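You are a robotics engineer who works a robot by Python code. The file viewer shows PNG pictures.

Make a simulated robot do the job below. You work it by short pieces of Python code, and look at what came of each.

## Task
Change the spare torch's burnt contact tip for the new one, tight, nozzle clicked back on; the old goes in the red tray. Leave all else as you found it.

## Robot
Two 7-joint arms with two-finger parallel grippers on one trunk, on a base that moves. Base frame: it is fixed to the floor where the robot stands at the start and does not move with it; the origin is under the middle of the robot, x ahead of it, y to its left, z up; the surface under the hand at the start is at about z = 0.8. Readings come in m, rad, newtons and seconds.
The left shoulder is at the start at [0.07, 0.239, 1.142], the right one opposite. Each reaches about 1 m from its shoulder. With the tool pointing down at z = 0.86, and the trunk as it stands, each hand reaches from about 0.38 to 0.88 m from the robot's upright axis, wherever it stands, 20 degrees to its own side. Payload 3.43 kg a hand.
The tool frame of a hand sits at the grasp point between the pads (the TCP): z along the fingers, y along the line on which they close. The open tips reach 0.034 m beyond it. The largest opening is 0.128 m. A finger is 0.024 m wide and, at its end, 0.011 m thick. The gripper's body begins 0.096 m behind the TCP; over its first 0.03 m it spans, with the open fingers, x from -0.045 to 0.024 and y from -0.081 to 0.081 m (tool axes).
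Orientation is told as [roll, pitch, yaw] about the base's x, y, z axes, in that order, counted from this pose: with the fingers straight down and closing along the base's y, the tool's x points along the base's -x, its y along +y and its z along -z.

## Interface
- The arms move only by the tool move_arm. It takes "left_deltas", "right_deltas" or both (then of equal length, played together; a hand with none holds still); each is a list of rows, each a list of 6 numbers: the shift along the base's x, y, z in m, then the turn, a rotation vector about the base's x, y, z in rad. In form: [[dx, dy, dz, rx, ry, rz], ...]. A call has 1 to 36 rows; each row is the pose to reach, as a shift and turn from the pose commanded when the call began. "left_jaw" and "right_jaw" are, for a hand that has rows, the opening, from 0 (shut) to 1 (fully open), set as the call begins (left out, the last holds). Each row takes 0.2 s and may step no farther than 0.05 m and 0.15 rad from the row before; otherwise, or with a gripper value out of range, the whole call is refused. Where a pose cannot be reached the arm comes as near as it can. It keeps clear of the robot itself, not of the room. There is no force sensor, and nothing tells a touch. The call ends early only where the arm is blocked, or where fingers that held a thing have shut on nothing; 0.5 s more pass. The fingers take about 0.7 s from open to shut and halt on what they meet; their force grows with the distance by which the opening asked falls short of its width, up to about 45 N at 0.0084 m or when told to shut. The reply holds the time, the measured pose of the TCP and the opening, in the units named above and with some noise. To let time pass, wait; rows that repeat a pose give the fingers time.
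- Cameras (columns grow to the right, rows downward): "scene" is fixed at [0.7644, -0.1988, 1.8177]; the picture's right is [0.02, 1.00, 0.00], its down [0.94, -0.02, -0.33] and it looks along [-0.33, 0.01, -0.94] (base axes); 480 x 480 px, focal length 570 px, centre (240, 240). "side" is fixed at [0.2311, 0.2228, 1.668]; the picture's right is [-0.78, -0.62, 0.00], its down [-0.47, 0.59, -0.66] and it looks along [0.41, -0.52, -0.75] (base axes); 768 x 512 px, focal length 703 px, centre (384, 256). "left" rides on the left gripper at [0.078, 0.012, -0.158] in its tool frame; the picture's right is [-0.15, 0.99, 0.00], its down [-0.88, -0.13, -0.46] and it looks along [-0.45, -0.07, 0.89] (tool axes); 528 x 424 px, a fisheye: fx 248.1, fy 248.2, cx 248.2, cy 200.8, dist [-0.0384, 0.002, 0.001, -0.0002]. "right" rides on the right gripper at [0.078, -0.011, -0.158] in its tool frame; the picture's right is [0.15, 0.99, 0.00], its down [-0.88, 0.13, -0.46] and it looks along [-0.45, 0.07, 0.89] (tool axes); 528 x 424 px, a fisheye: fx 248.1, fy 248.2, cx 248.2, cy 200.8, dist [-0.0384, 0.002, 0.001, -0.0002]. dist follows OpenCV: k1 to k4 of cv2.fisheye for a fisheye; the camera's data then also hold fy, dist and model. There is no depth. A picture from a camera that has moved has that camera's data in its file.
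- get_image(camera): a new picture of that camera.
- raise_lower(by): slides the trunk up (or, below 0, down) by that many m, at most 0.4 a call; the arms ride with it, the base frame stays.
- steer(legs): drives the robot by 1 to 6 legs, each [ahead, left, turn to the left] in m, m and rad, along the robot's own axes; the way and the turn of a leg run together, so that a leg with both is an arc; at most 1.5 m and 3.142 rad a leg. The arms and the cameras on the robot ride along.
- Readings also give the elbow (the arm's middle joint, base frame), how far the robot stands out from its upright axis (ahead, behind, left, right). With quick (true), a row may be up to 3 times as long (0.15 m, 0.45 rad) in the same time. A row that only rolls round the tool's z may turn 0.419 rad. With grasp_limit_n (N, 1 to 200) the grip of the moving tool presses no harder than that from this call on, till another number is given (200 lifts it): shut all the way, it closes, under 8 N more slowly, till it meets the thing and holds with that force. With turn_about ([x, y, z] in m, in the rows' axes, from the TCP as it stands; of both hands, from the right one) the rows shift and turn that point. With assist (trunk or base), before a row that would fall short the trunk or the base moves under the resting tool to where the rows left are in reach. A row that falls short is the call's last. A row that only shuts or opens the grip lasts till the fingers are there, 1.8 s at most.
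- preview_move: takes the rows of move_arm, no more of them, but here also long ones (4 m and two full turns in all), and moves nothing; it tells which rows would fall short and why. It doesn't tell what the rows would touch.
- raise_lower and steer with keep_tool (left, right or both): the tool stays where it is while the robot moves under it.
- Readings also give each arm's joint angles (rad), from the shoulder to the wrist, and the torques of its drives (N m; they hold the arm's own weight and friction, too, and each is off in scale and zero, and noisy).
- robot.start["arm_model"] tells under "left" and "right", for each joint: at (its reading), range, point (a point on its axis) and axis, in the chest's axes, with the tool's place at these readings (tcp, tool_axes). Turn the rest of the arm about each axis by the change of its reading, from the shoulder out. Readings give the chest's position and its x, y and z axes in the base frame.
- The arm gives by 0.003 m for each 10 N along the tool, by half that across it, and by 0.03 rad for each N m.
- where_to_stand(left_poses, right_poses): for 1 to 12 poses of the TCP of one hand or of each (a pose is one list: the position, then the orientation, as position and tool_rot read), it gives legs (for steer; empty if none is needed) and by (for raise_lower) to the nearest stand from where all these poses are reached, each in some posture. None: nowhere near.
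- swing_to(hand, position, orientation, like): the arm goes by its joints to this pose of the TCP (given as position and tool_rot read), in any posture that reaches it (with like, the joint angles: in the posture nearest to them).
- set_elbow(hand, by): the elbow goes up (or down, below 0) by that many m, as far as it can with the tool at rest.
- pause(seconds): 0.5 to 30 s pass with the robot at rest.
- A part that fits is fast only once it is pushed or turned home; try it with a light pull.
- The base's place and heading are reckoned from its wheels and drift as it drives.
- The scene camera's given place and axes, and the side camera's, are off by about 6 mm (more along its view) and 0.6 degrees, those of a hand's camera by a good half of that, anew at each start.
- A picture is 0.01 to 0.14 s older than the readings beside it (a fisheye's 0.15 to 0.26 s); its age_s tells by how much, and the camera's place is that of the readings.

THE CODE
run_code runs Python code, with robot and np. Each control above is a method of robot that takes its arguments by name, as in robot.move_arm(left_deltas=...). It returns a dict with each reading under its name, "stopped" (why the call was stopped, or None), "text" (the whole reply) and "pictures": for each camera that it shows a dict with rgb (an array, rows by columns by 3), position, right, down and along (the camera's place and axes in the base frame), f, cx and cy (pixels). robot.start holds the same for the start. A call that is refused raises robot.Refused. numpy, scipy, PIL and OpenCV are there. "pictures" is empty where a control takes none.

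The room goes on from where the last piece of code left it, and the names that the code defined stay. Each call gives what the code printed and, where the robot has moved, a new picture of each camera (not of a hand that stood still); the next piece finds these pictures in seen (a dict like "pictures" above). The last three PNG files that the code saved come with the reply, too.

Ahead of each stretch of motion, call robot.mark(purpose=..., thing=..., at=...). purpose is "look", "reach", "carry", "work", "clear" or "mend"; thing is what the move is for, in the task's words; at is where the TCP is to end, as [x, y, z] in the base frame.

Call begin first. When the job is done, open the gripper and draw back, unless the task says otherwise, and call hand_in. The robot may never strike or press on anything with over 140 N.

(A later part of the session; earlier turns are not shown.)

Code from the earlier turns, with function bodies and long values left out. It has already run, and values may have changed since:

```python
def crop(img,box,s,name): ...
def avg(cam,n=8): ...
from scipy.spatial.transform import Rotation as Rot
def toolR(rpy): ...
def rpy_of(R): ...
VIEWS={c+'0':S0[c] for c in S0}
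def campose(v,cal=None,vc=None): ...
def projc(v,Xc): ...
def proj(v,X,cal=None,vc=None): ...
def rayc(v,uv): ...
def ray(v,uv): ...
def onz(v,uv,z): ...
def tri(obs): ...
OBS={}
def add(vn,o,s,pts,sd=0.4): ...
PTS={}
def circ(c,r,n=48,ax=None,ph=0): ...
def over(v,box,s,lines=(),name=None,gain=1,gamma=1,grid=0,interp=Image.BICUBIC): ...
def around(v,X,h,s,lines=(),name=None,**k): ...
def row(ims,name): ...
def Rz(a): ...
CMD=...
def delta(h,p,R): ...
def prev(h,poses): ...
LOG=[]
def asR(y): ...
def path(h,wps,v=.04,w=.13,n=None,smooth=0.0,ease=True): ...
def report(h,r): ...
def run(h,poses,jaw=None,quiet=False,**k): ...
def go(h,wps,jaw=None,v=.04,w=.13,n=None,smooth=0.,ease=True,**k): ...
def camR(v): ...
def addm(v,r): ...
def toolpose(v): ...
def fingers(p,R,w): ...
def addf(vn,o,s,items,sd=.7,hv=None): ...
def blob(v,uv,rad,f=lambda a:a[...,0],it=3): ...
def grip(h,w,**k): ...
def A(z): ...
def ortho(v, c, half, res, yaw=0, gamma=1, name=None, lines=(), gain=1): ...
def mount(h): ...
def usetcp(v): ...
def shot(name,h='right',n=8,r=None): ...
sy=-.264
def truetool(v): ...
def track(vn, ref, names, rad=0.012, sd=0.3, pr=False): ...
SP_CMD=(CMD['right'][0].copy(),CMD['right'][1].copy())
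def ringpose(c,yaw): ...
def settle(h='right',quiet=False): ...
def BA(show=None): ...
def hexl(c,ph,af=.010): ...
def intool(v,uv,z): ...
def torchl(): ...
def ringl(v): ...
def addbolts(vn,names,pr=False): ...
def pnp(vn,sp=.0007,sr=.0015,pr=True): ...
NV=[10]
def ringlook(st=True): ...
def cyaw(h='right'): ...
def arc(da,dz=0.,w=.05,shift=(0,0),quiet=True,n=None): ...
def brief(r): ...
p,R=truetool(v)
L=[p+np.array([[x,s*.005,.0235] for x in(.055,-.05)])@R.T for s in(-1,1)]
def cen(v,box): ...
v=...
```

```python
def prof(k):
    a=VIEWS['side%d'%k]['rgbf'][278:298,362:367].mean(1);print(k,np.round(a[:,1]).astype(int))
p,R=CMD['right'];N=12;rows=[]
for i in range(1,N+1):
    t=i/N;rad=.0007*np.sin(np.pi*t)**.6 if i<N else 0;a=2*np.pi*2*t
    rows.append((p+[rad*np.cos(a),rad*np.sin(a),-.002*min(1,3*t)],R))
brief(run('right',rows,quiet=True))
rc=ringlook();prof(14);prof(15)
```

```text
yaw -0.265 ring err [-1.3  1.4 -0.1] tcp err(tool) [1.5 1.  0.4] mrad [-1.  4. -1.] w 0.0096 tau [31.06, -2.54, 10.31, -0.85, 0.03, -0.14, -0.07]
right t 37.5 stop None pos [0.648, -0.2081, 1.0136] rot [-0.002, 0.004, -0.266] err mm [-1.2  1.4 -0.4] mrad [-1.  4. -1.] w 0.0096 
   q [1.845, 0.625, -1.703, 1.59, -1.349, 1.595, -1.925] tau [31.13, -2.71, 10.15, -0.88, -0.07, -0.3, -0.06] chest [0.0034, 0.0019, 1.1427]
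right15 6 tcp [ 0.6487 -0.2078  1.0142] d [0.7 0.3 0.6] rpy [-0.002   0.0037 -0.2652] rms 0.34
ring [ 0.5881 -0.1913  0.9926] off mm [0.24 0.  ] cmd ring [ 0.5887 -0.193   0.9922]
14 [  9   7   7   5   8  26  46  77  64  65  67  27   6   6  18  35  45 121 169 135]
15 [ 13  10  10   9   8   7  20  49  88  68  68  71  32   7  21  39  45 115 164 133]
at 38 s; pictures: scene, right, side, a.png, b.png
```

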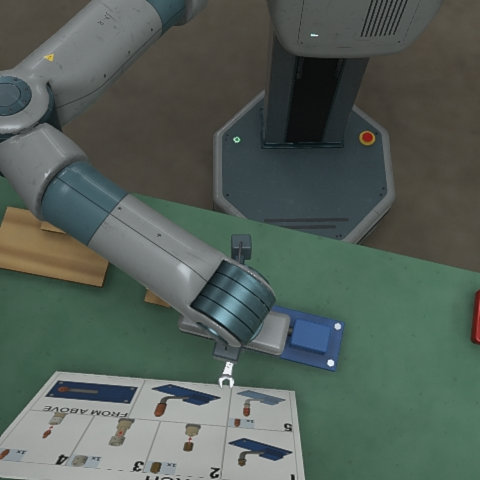

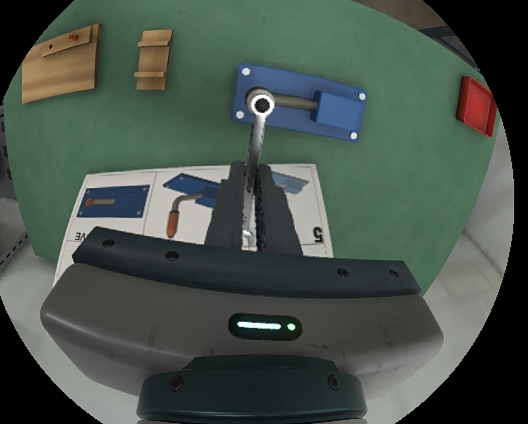

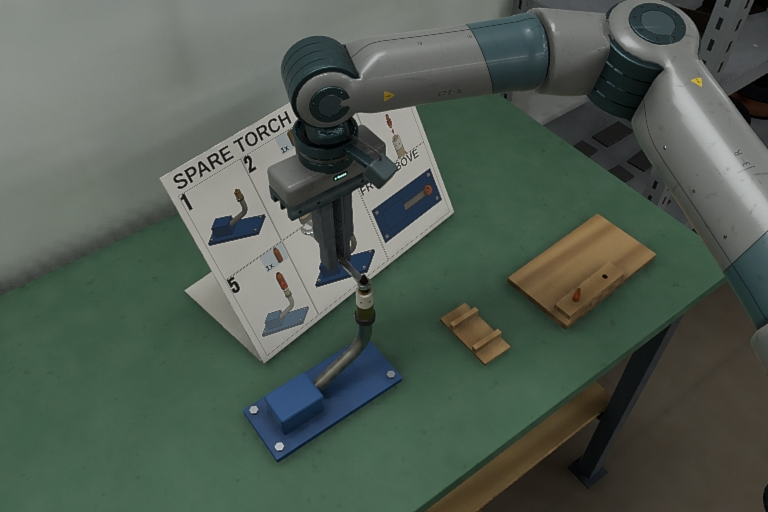

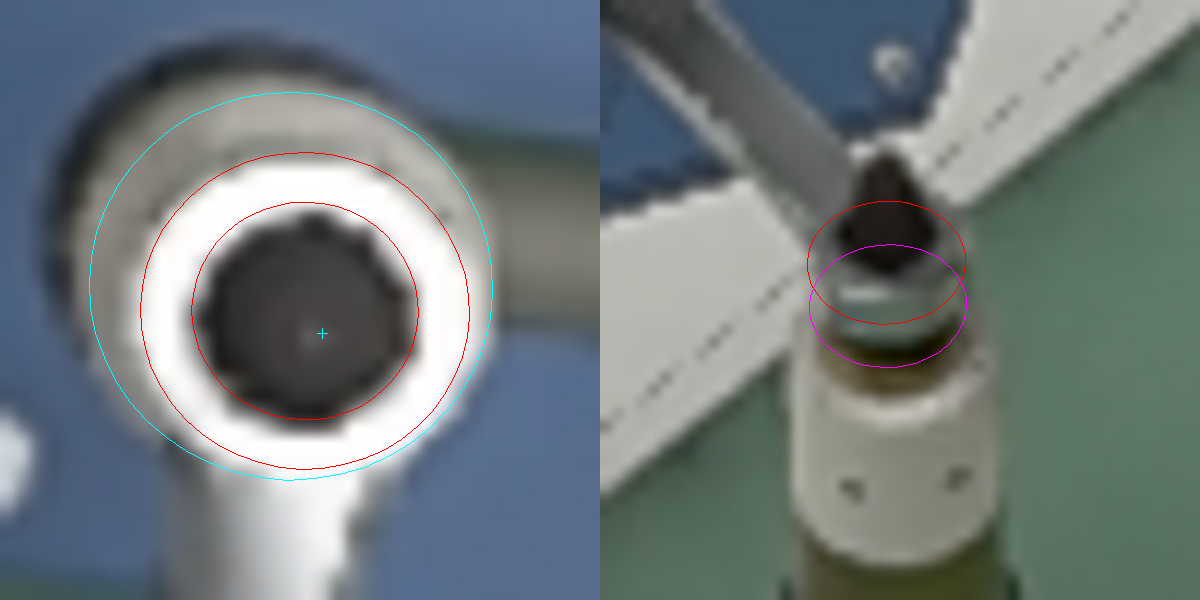

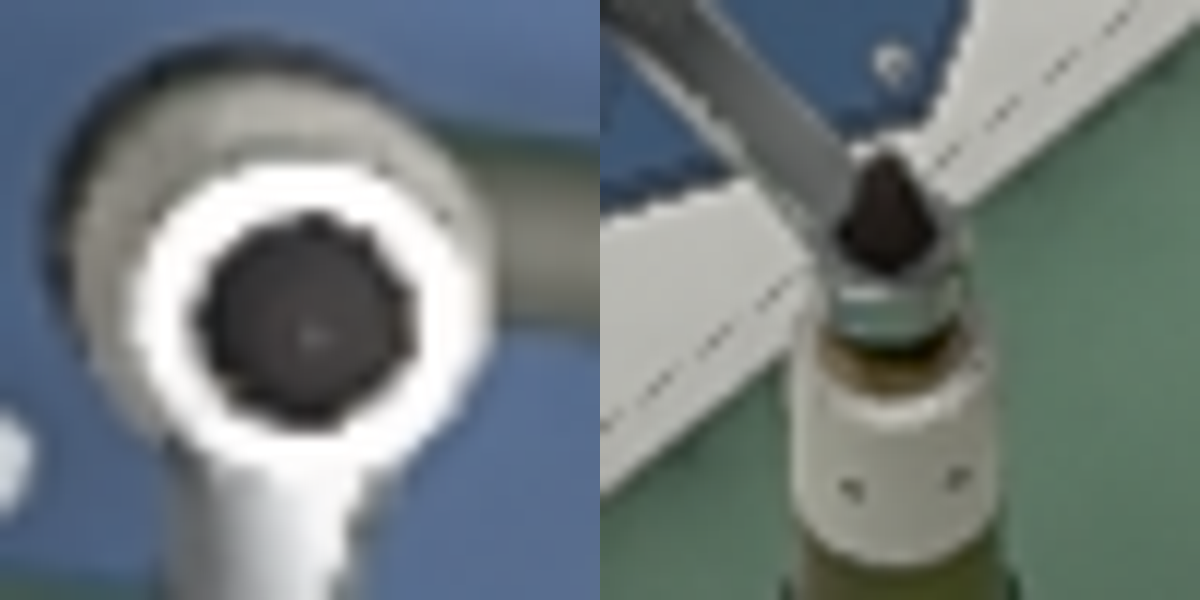

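```python
row([over(VIEWS['right%d'%k],(235,205,262,255),16,gamma=1) for k in(10,14,15)],'a.png')
v=VIEWS['right15'];p,R=truetool(v)
def shank(p,R,tilt,x0=0):
    return [p+np.array([[x,s*.005,.0235-tilt*(x-x0)] for x in(.055,-.05)])@R.T for s in(-1,1)]+[circ(p+R@[-.0615,0,.022-tilt*(-.0615-x0)],.0115)]
over(VIEWS['side15'],(290,205,390,305),10,shank(p,R,.06),name='c.png',gamma=.6)
print(intool(v,(242+306/15,84+321/15),.0178))
```

```text
[ 0.0625 -0.      0.0178]
at 38 s; pictures: a.png, c.png
```

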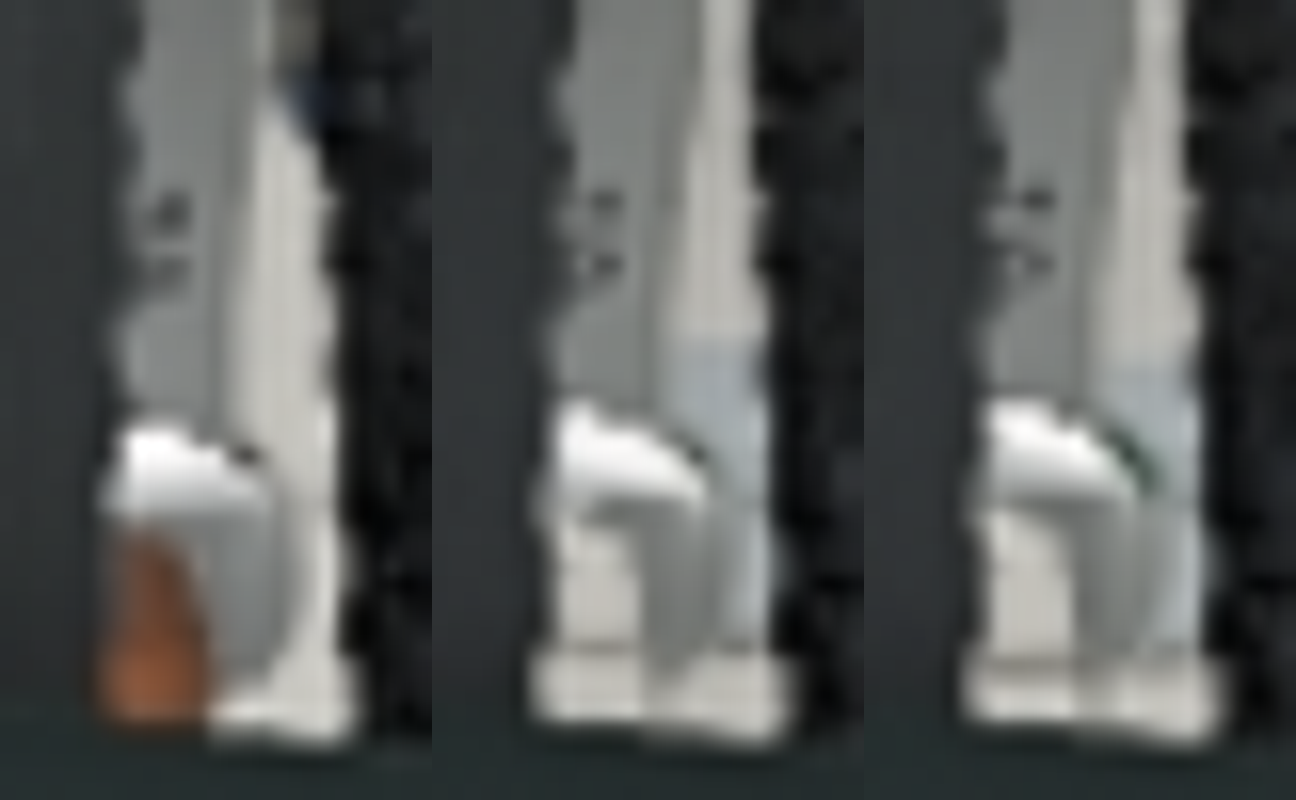

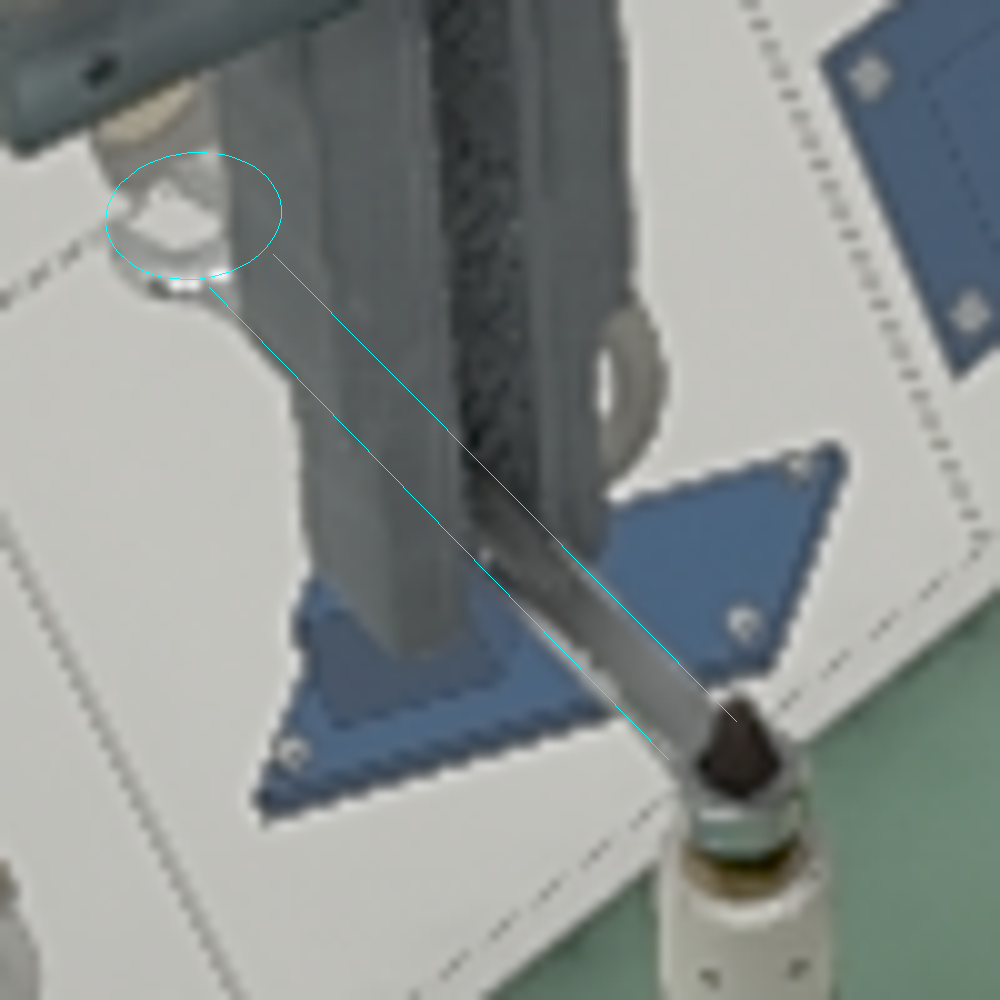

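```python
RT=np.array([.0625,0.,.0180])
def level(da,dz,n=4):
    p,R=CMD['right'];M=RT+[0,0,.005];c=p+R@M;rows=[]
    for i in range(1,n+1):
        Q=R@Rot.from_rotvec([0,da*min(1,1.4*i/n),0]).as_matrix();rows.append((c+[0,0,dz*i/n]-Q@M,Q))
    return brief(run('right',rows,quiet=True))
level(-.045,-.0035,5)
rc=ringlook();prof(15);prof(16)
```

```text
yaw -0.265 ring err [0.1 0.9 0.7] tcp err(tool) [ 0.1  1.  -0.6] mrad [0. 1. 2.] w 0.0096 tau [30.7, -1.81, 9.99, -0.67, -0.19, -0.39, -0.09]
right t 39.4 stop None pos [0.6483, -0.2083, 1.0137] rot [0.0, -0.044, -0.263] err mm [0.2 0.9 0.4] mrad [0. 1. 2.] w 0.0096 
   q [1.852, 0.637, -1.707, 1.635, -1.389, 1.573, -1.894] tau [31.16, -1.96, 9.92, -0.42, -0.12, -0.24, -0.04] chest [0.0034, 0.0019, 1.1427]
right16 6 tcp [ 0.6478 -0.2077  1.0141] d [-0.5  0.6  0.4] rpy [-0.0001 -0.0432 -0.2635] rms 0.45
ring [ 0.5882 -0.1917  0.9934] off mm [ 0.35 -0.37] cmd ring [ 0.5887 -0.1931  0.9925]
15 [ 13  10  10   9   8   7  20  49  88  68  68  71  32   7  21  39  45 115 164 133]
16 [ 20  14  12  11  10   9   9  12  21  47 107  76  74  83  29  45  49 106 152 130]
at 39 s; pictures: scene, side, a.png, b.png
```

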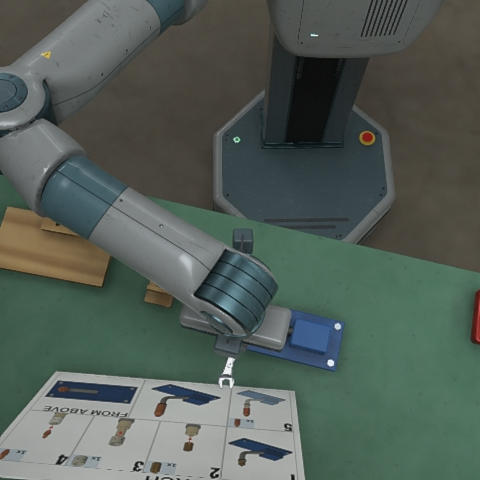

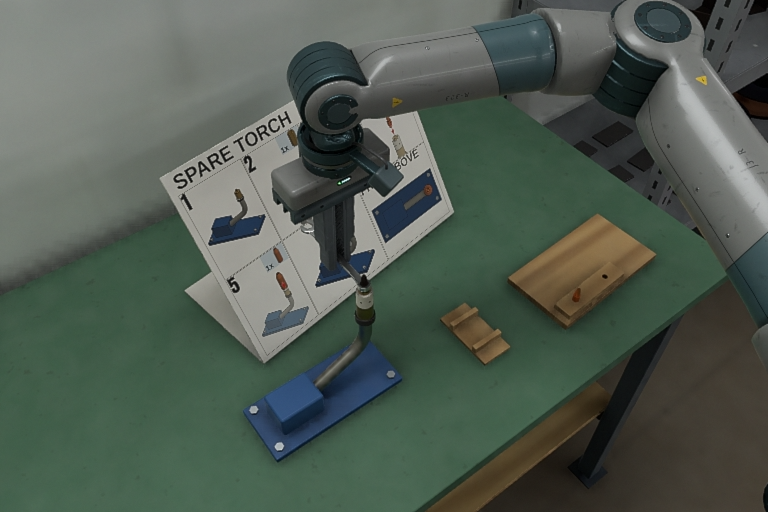

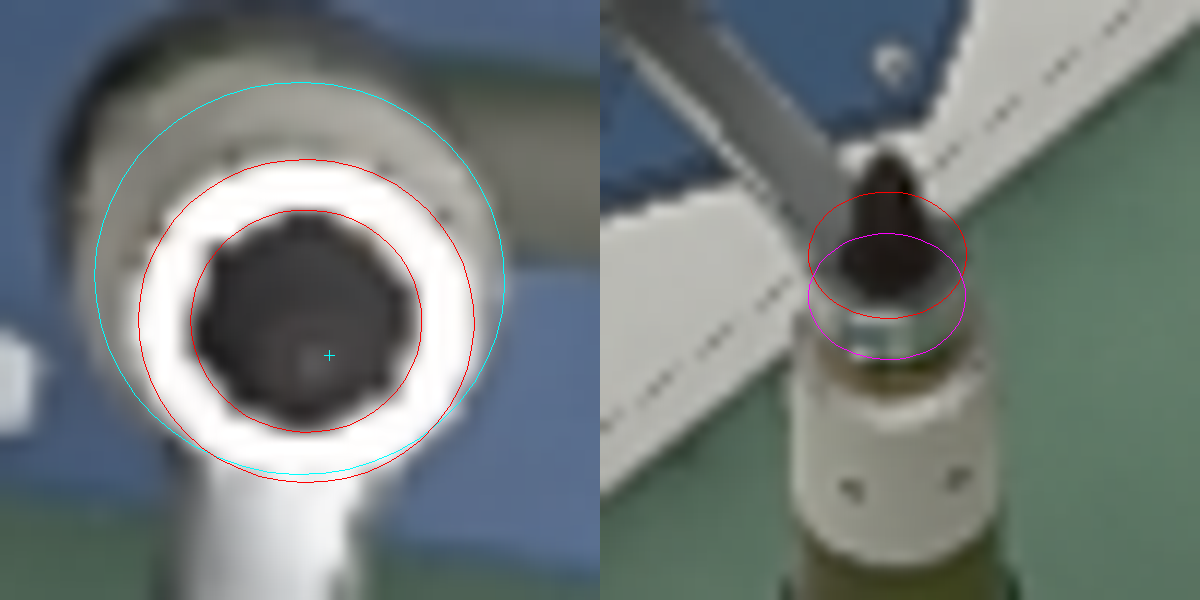

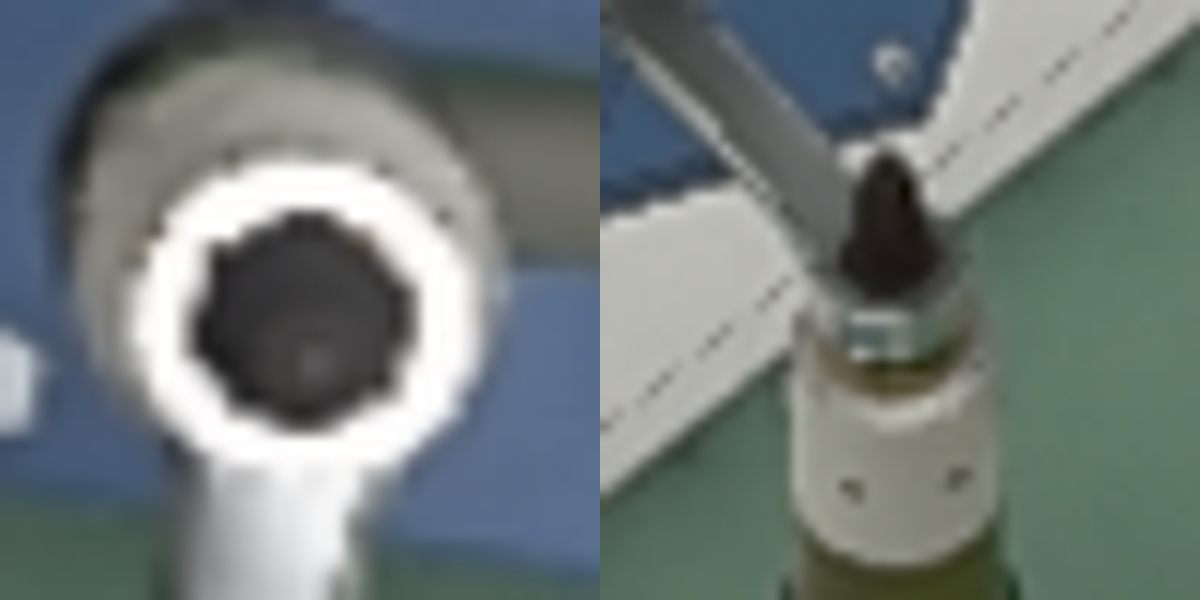

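```python
def jac(h,r):
    m=robot.start['arm_model'][h];dq=np.array(r[h+'_joint angles'])-m['at'];R=np.eye(3);t=np.zeros(3);ax=[];pt=[]
    for a,p,d in zip(np.array(m['axis']),np.array(m['point']),dq):
        aw=R@a;pw=R@p+t;ax.append(aw);pt.append(pw);Q=Rot.from_rotvec(aw/np.linalg.norm(aw)*d).as_matrix();R=Q@R;t=Q@(t-pw)+pw
    tcp=R@np.array(m['tcp'])+t
    return np.array([np.concatenate([np.cross(a,tcp-p),a]) for a,p in zip(ax,pt)])
SG=np.array([.45,.35,.25,.25,.08,.08,.04])
def wrench(h,r,r0):
    J=jac(h,r);d=np.array(r[h+'_joint torques'])-np.mean([x[h+'_joint torques'] for x in r0],0)
    return np.linalg.lstsq(J/SG[:,None],d/SG,rcond=None)[0]
def tiptorque(r,r0):
    w=wrench('right',r,r0);R=CMD['right'][1];T=(w[3:]+np.cross(-R@RT,w[:3]))[2];print('   F tool',np.round(R.T@w[:3],1),'Mz %.2f  tip torque %.2f'%(w[5],T));return T
base=[LAST,LOG[-1][3]]
robot.mark(purpose='work',thing='burnt contact tip',at=ringpose(A(.993),.5)[0].tolist())
for i in range(5):
    e,er,r=arc(.045,w=.045);T=tiptorque(r,base)
    if abs(T)>2.5 or r['right_gripper_width']>.013 or r['stopped']: break
rc=ringlook(False)
```

```text
yaw -0.220 ring err [-0.9  2.5  1.1] tcp err(tool) [ 1.3  2.5 -1.1] mrad [-5.  2.  2.] w 0.0096 tau [30.64, -2.54, 10.41, -0.41, 0.13, -0.46, -0.06]
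   F tool [-0.   1.4 -0.4] Mz -0.01  tip torque 0.08
yaw -0.175 ring err [-0.1  1.  -0.4] tcp err(tool) [0.2 1.  0.5] mrad [-6.  2. -2.] w 0.0096 tau [30.26, -3.09, 10.53, -0.23, 0.25, -0.49, -0.08]
   F tool [-0.1  2.4 -0.3] Mz 0.00  tip torque 0.15
yaw -0.130 ring err [-0.7  2.7  0.9] tcp err(tool) [ 0.9  2.2 -0.8] mrad [ 1.  3. -6.] w 0.0096 tau [30.74, -2.29, 10.79, -0.14, 0.21, -0.68, -0.17]
   F tool [ 1.1  0.6 -0.5] Mz 0.12  tip torque 0.16
yaw -0.085 ring err [-0.6  0.6  1. ] tcp err(tool) [ 0.5  0.1 -0.6] mrad [-0.  6. -7.] w 0.0096 tau [30.68, -2.99, 10.65, -0.36, 0.21, -0.82, -0.17]
   F tool [-0.8  2.2 -0.2] Mz 0.11  tip torque 0.24
yaw -0.040 ring err [-0.8  1.4  1. ] tcp err(tool) [ 0.7  1.2 -0.7] mrad [-6.  4. -5.] w 0.0096 tau [32.27, -3.21, 10.48, -0.53, 0.1, -1.02, -0.15]
   F tool [-1.5  2.5 -0.8] Mz 0.09  tip torque 0.24
K2 lost 0.0
right17 4 tcp [ 0.6502 -0.1945  1.0139] d [ 0.7 -0.2 -0.1] rpy [-0.0058 -0.0418 -0.054 ] rms 2.02
ring [ 0.5886 -0.1913  0.9933] off mm [0.7  0.02] cmd ring [ 0.5887 -0.1931  0.9925]
at 42 s; pictures: scene, right, side, a.png, b.png
```

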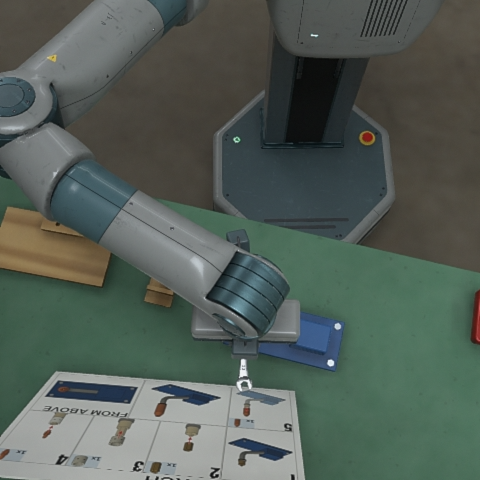

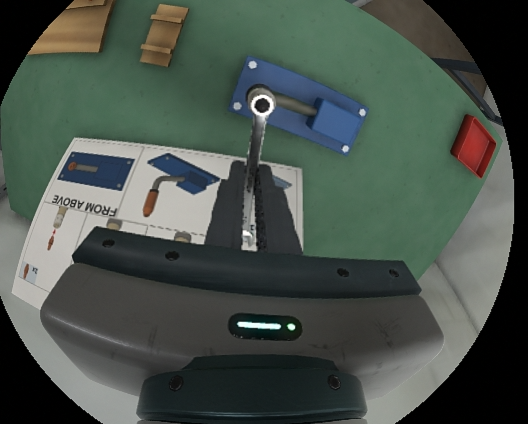

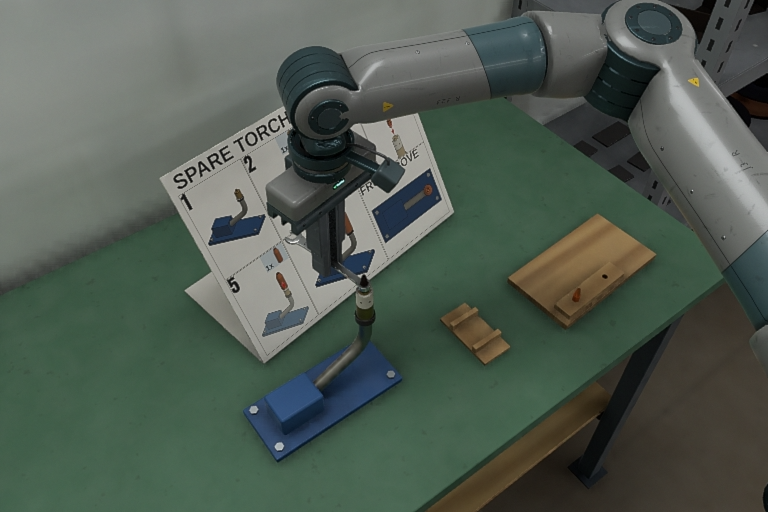

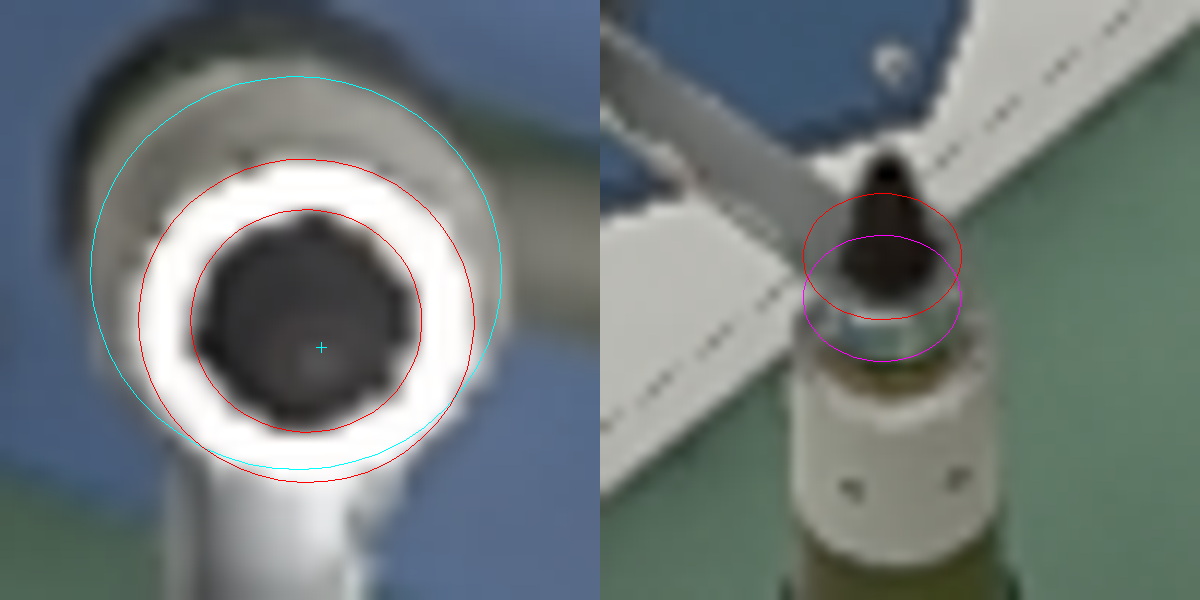

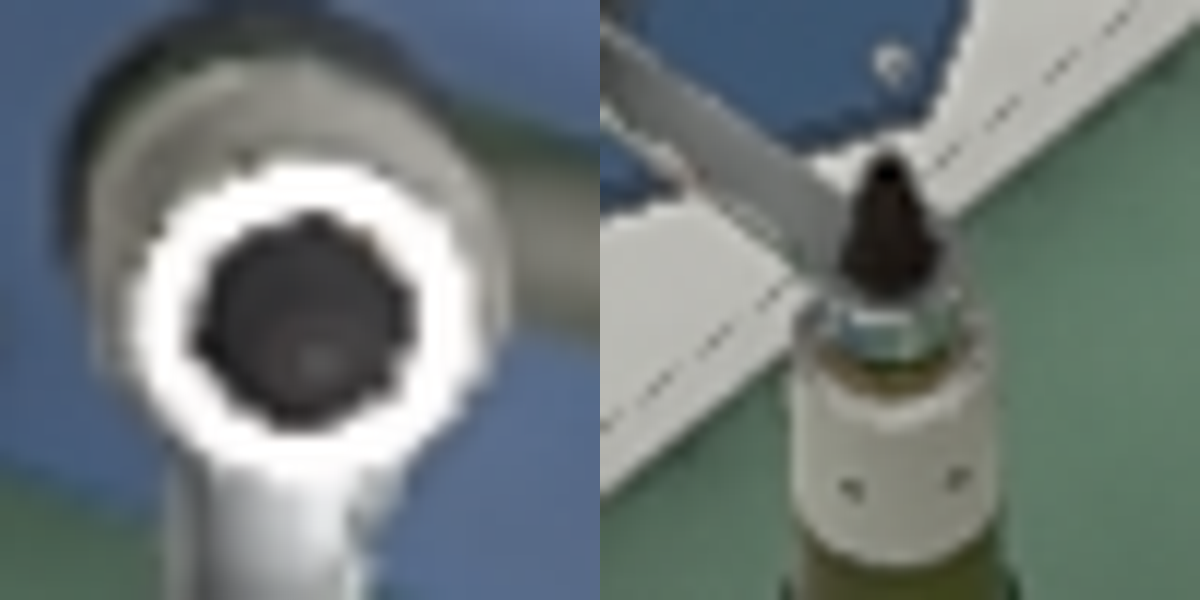

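```python
for k in [k for k in OBS if k[0]=='right17']: OBS.pop(k)
for da in(.06,.08,.15,.30):
    e,er,r=arc(da,w=.05);T=tiptorque(r,base)
    if abs(T)>2.0 or r['right_gripper_width']>.012 or r['stopped']: break
rc=ringlook()
```

```text
yaw 0.020 ring err [-0.7  1.6  1.1] tcp err(tool) [ 0.5  1.5 -0.8] mrad [-4.  5. -3.] w 0.0096 tau [31.26, -3.04, 10.79, -0.55, 0.29, -0.76, -0.09]
   F tool [-1.4  2.3 -1.1] Mz 0.03  tip torque 0.17
yaw 0.100 ring err [-1.3  1.2  0.2] tcp err(tool) [ 1.2  1.1 -0.2] mrad [-3.  1. -4.] w 0.0096 tau [30.8, -2.7, 10.56, -0.47, 0.16, -0.39, -0.11]
   F tool [-1.   1.5 -0.9] Mz 0.04  tip torque 0.13
yaw 0.250 ring err [-0.5  2.2  0.3] tcp err(tool) [-0.2  2.6 -0. ] mrad [-4.  3.  4.] w 0.0096 tau [31.56, -2.74, 11.02, -0.54, 0.06, -0.79, 0.05]
   F tool [-0.9  1.8 -1.4] Mz -0.11  tip torque 0.00
yaw 0.550 ring err [-0.9  2.4  1.9] tcp err(tool) [-0.7  2.5 -1.6] mrad [-1.  5.  1.] w 0.0096 tau [30.7, -2.15, 10.07, -0.43, 0.17, -0.24, -0.05]
   F tool [-0.1  0.5 -0.3] Mz -0.01  tip torque 0.02
right t 47.2 stop None pos [0.6404, -0.1584, 1.0149] rot [0.002, -0.04, 0.553] err mm [-0.8  2.4  1.6] mrad [-1.  5.  3.] w 0.0096 
   q [1.81, 0.572, -1.637, 1.641, -1.388, 1.581, -2.628] tau [31.54, -1.66, 9.72, -0.35, 0.05, -0.25, 0.05] chest [0.0035, 0.002, 1.1422]
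K2 lost 0.0
K3 lost 0.0
right18 3 tcp [ 0.6406 -0.1592  1.0145] d [ 0.2 -0.8 -0.4] rpy [ 0.0009 -0.0397  0.5532] rms 0.38
ring [ 0.5881 -0.1917  0.994 ] off mm [ 0.15 -0.37] cmd ring [ 0.5887 -0.1931  0.9925]
at 47 s; pictures: scene, right, side, a.png, b.png
```

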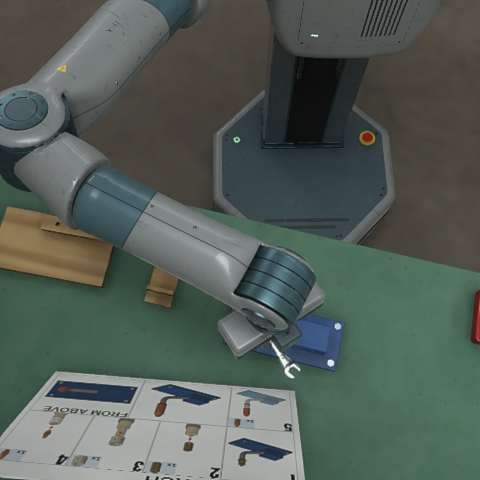

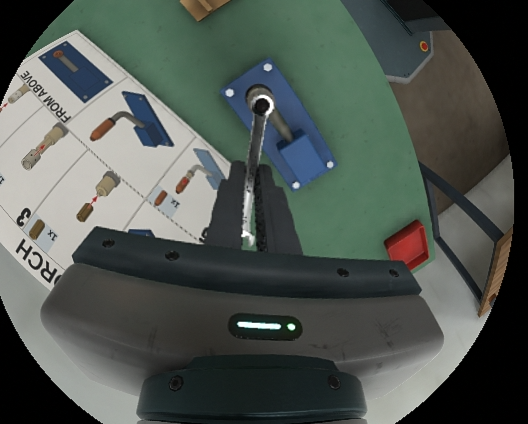

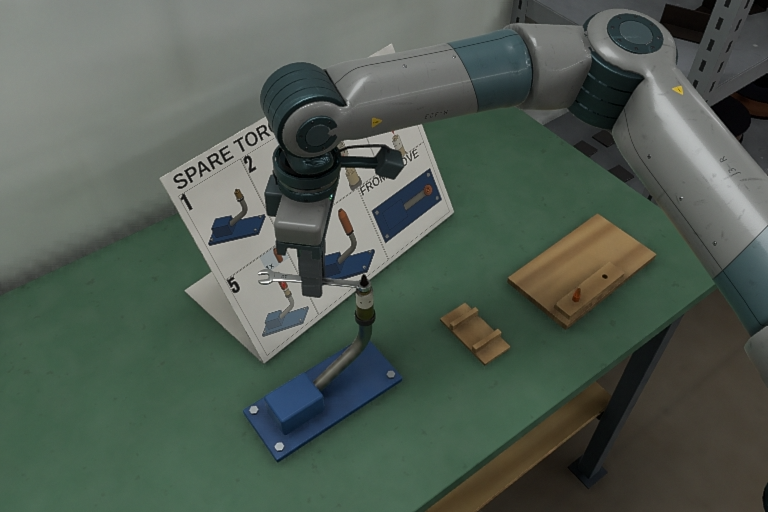

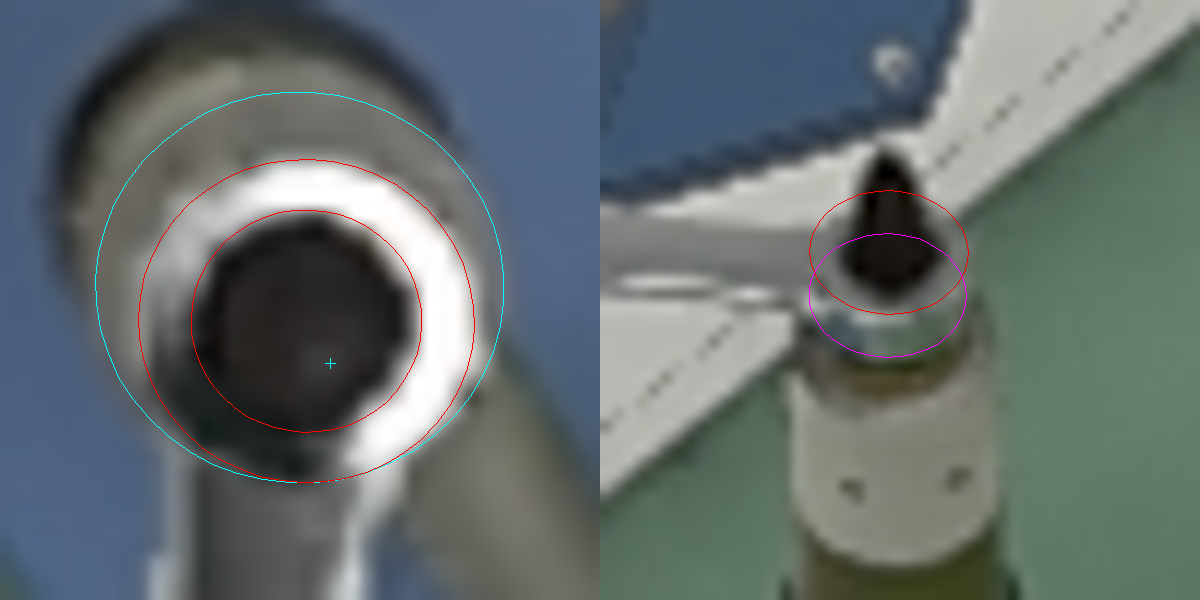

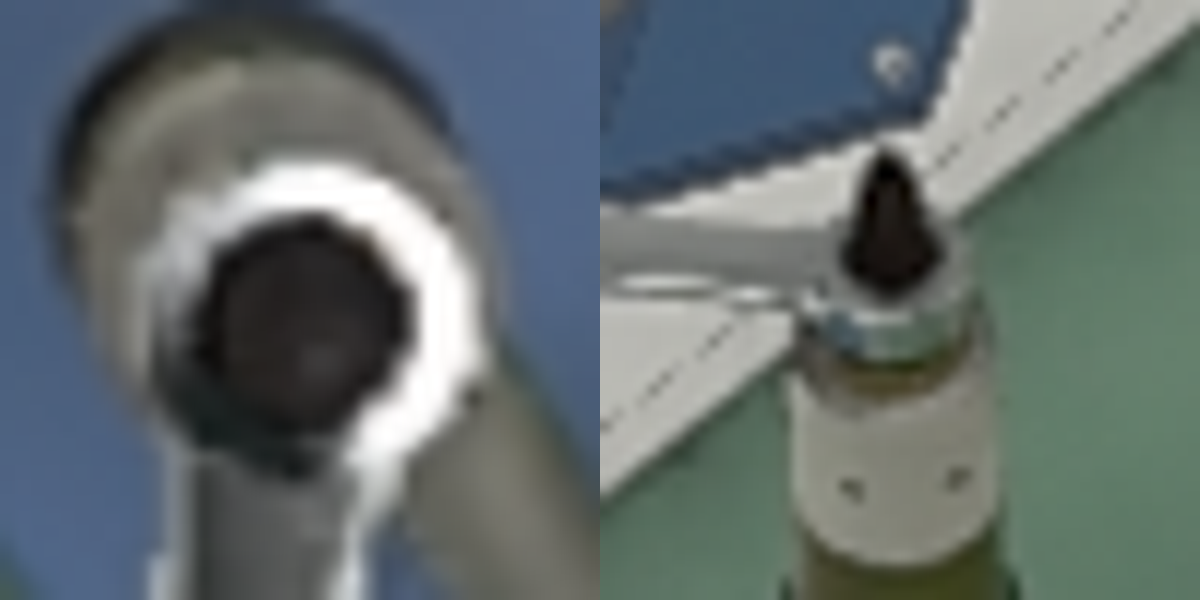

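```python
RT0=np.array([.0627,.0001,.0218])
Rp=SP_CMD[1]@Rot.from_rotvec([0,-.048,0]).as_matrix();pp=SP_CMD[0]+SP_CMD[1]@RT0-Rp@RT;print(pp)
robot.mark(purpose='carry',thing='spanner',at=pp.tolist())
p,R=CMD['right']
r=run('right',[(p+[0,0,z],R) for z in(.002,.006,.012,.021,.034)],quiet=True);e,er,r=brief(r)
s=VIEWS['side19']=avg('side',3);v=shot('right19');NV[0]=20
row([over(v,(235,85,290,255),5),over(s,(250,235,390,330),7,gamma=.7)],'a.png')
```

```text
[ 0.5027 -0.3403  0.8397]
yaw 0.550 ring err [-0.9  3.1  0.3] tcp err(tool) [-1.   3.1  0. ] mrad [-0.  4.  1.] w 0.0096 tau [32.18, -2.26, 10.23, -1.14, -0.08, -0.04, -0.08]
at 49 s; pictures: scene, right, side, a.png
```

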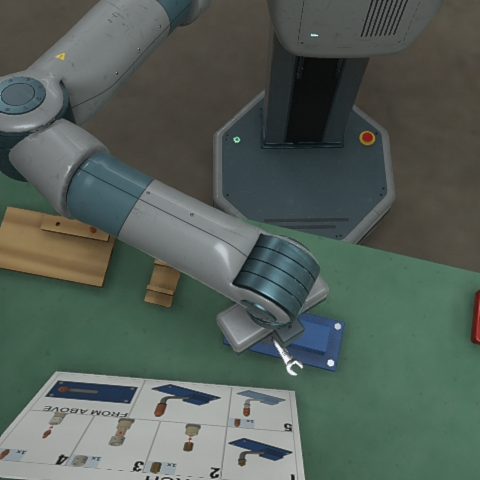

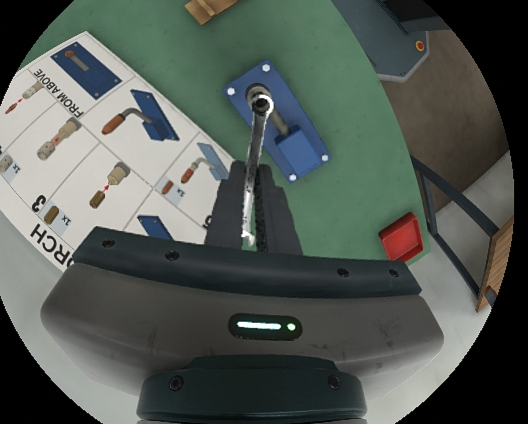

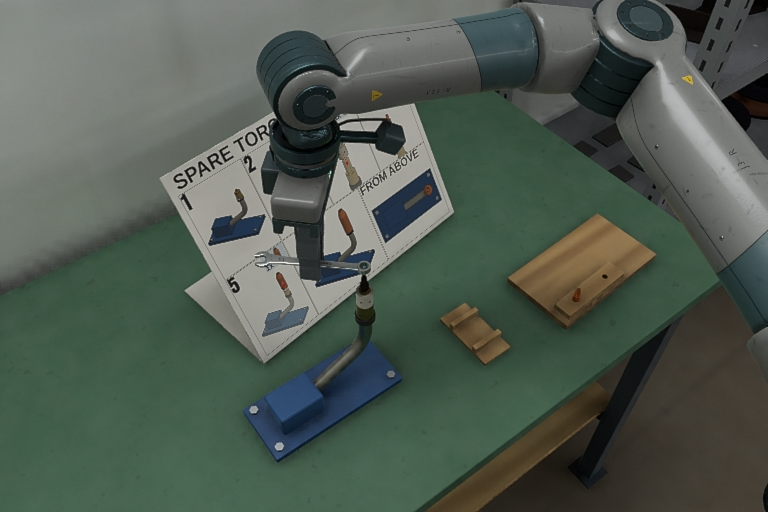

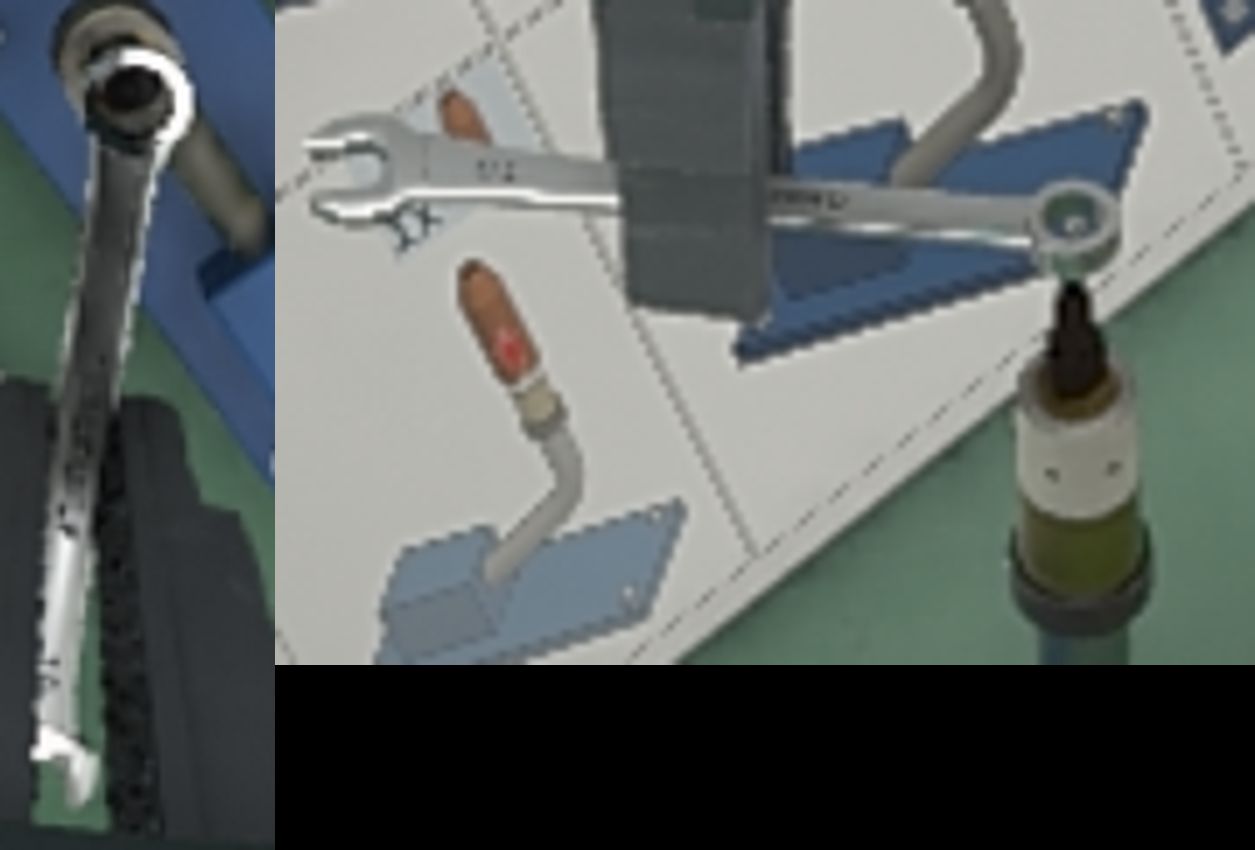

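```python
T=Rot.from_rotvec([0,-.048,0]).as_matrix()
r=go('right',[((.632,-.18,1.075),asR(.42)@T),((.545,-.30,1.065),asR(-.08)@T),(pp+[0,0,.12],Rp),(pp+[0,0,.0012],Rp)],smooth=.6,v=.035)
settle();v=shot('right20');addbolts('right20',['bA','hole']);track('right20','right8',['K2','K3','B2','B3'],.009);p,R=pnp('right20');print(p+R@RT)
over(v,(200,70,310,260),5,[PTS[k] for k in PTS],name='a.png',gamma=.8)
s=avg('side',3);over(s,(432,286,520,372),10,[PTS['ring']],name='b.png',gamma=.8)
```

```text
right t 52.1 stop None pos [0.5003, -0.339, 0.8415] rot [-0.004, -0.047, -0.266] err mm [-2.4  1.3  0.6] mrad [-4.  2. -0.] w 0.0096 
   q [1.662, 1.089, -1.874, 2.14, -1.705, 1.351, -1.813] tau [21.49, -1.39, 8.98, 1.29, -0.22, -0.27, -0.01] chest [0.0022, 0.0009, 1.141]
right t 52.6 stop None pos [0.5002, -0.339, 0.8415] rot [-0.004, -0.047, -0.266] err mm [-2.5  1.3  0.6] mrad [-4.  2. -0.] w 0.0096 
   q [1.662, 1.089, -1.873, 2.14, -1.705, 1.351, -1.813] tau [22.01, -1.42, 9.48, 0.86, -0.14, -0.07, -0.1] chest [0.0023, 0.0009, 1.141]
right20 6 tcp [ 0.5014 -0.3385  0.8413] d [ 1.2  0.5 -0.2] rpy [-0.0035 -0.0469 -0.2639] rms 0.66
[ 0.4419 -0.3225  0.8204]
at 53 s; pictures: scene, right, side, a.png, b.png
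```

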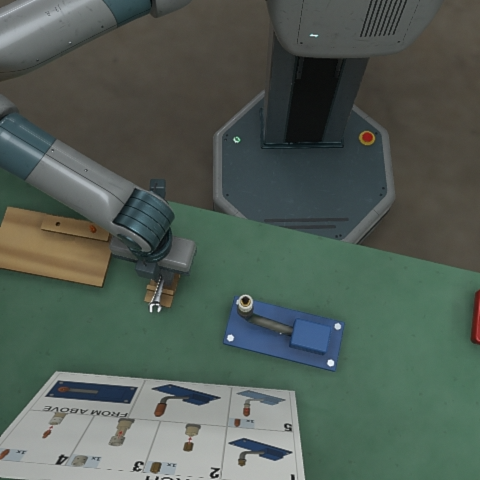

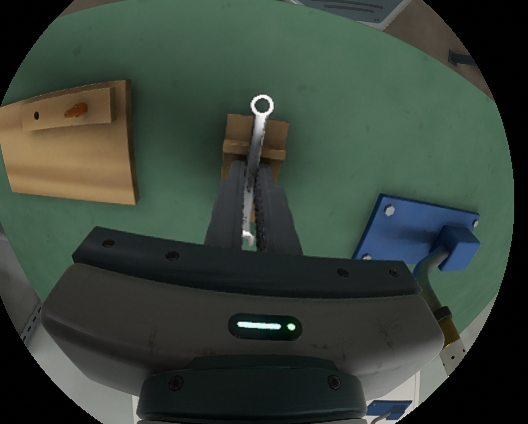

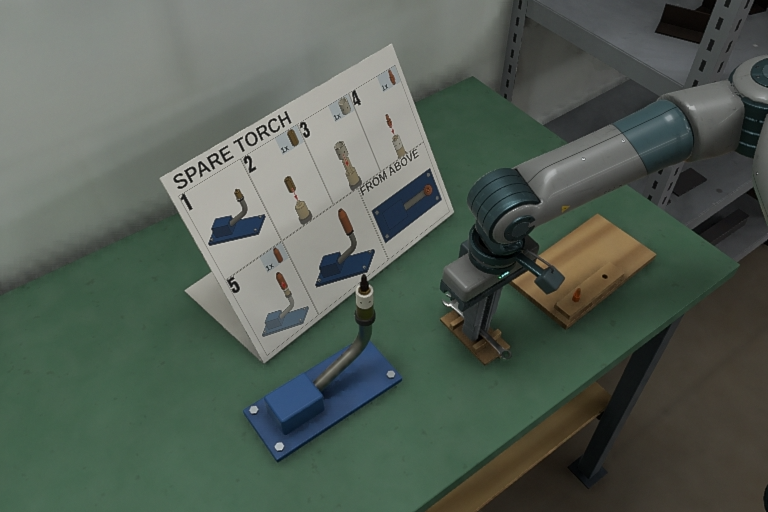

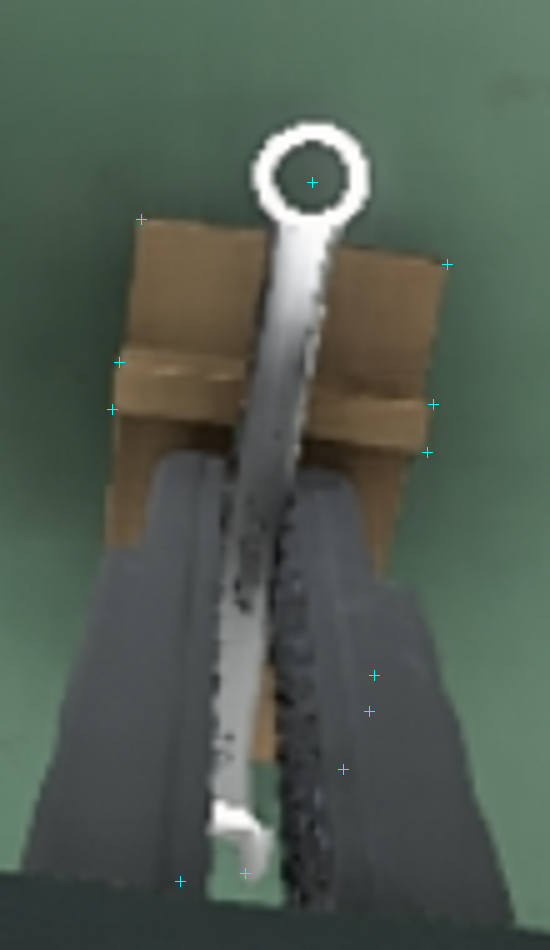

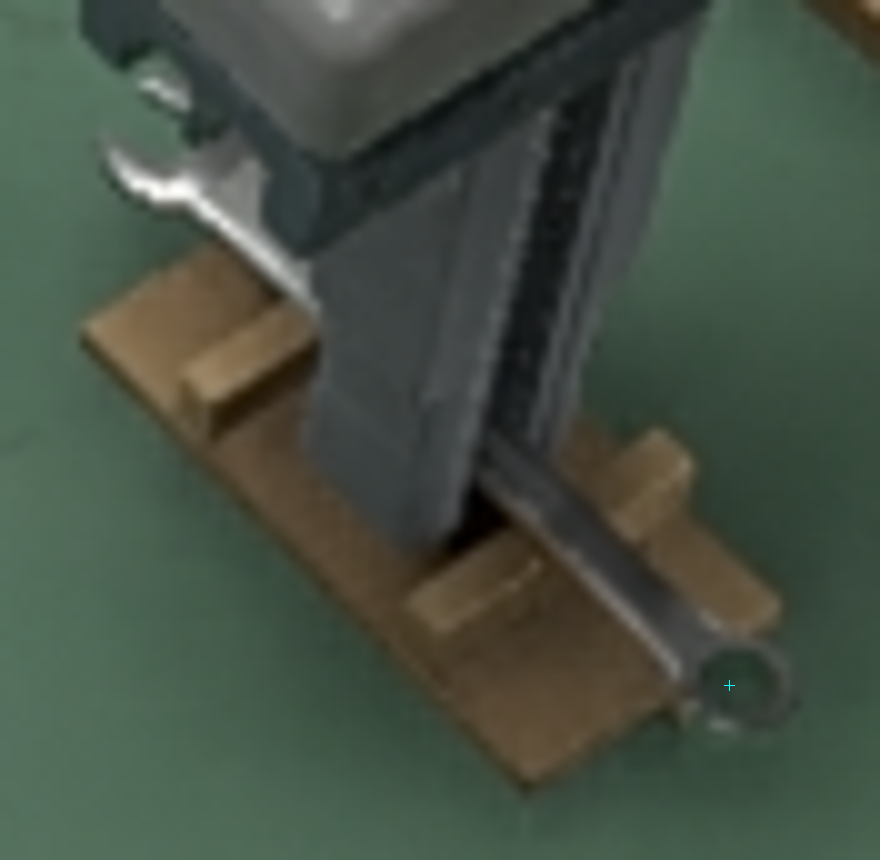

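```python
def rowsof(h,poses):
    out=[];last=np.zeros(3)
    for p,R in poses:
        d=np.array(delta(h,p,R));rv=d[3:];n=np.linalg.norm(rv)
        if n>1e-6:
            alt=rv/n*(n-2*np.pi)
            if np.linalg.norm(alt-last)<np.linalg.norm(rv-last): rv=alt
        last=rv;out.append([float(x) for x in(*d[:3],*rv)])
    return out
def run(h,poses,jaw=None,quiet=False,**k):
    a={h+'_deltas':rowsof(h,poses)}
    if jaw is not None: a[h+'_jaw']=float(min(1,jaw/.128))
    r=robot.move_arm(**a,**k);CMD[h]=[np.array(poses[-1][0],float),poses[-1][1].copy()]
    LOG.append((h,CMD[h][0].copy(),CMD[h][1].copy(),r));globals()['LAST']=r
    if not quiet or r['stopped']: report(h,r)
    if r['stopped']: print(r['text'])
    return r
r=go('right',[(CMD['right'][0]+[.001,0,-.0018],Rp)],quiet=True)
robot.mark(purpose='clear',thing='spanner',at=(CMD['right'][0]+[0,0,.04]).tolist())
r=grip('right',.032,quiet=True)
r=go('right',[(CMD['right'][0]+[0,0,.04],sy)],v=.03,quiet=True)
AX=np.array([.5881,-.1914]);Y0=.5-5*np.pi/3
hov=np.array([AX[0]+.0004,AX[1]-.0015,1.056])
P=path('right',[((.52,-.31,1.02),sy),((.565,-.23,1.078),sy),(hov,sy)],n=32,smooth=.8)
wt=np.ones(32);wt[0]=wt[-1]=.5;ya=sy+(Y0-sy)*np.cumsum(wt)/wt.sum()
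poses=[(p,asR(y)) for (p,_),y in zip(P,ya)]
t=robot.preview_move(right_deltas=rowsof('right',poses))['text'];print(t)
if t.startswith('every'):
    robot.mark(purpose='reach',thing='burnt contact tip',at=[AX[0],AX[1],1.02])
    r=run('right',poses,jaw=.028);settle();v=shot('right21')
    over(v,(0,0,528,300),2.4,[PTS[k] for k in PTS],name='a.png')
    around(v,A(.99),30,16,name='b.png',gamma=.6)
```

```text
every row is in reach
right t 62.1 stop None pos [0.5883, -0.191, 1.057] rot [0.001, 0.005, 1.546] err mm [-0.2  1.9  1. ] mrad [-5.  1. -1.] w 0.0273 
   q [2.142, 0.616, -1.986, 1.775, -1.136, 1.429, 2.625] tau [28.69, -3.08, 9.3, -1.51, -0.17, -0.26, 0.0] chest [0.0032, 0.0013, 1.1411]
right t 62.6 stop None pos [0.5882, -0.1909, 1.057] rot [0.001, 0.004, 1.546] err mm [-0.3  2.   1. ] mrad [-4.  1. -1.] w 0.0273 
   q [2.142, 0.618, -1.986, 1.777, -1.136, 1.429, 2.625] tau [27.7, -3.07, 9.17, -1.65, -0.13, -0.09, -0.11] chest [0.0032, 0.0013, 1.1411]
right origin (220, 134) s 16
at 63 s; pictures: scene, right, side, a.png, b.png
```

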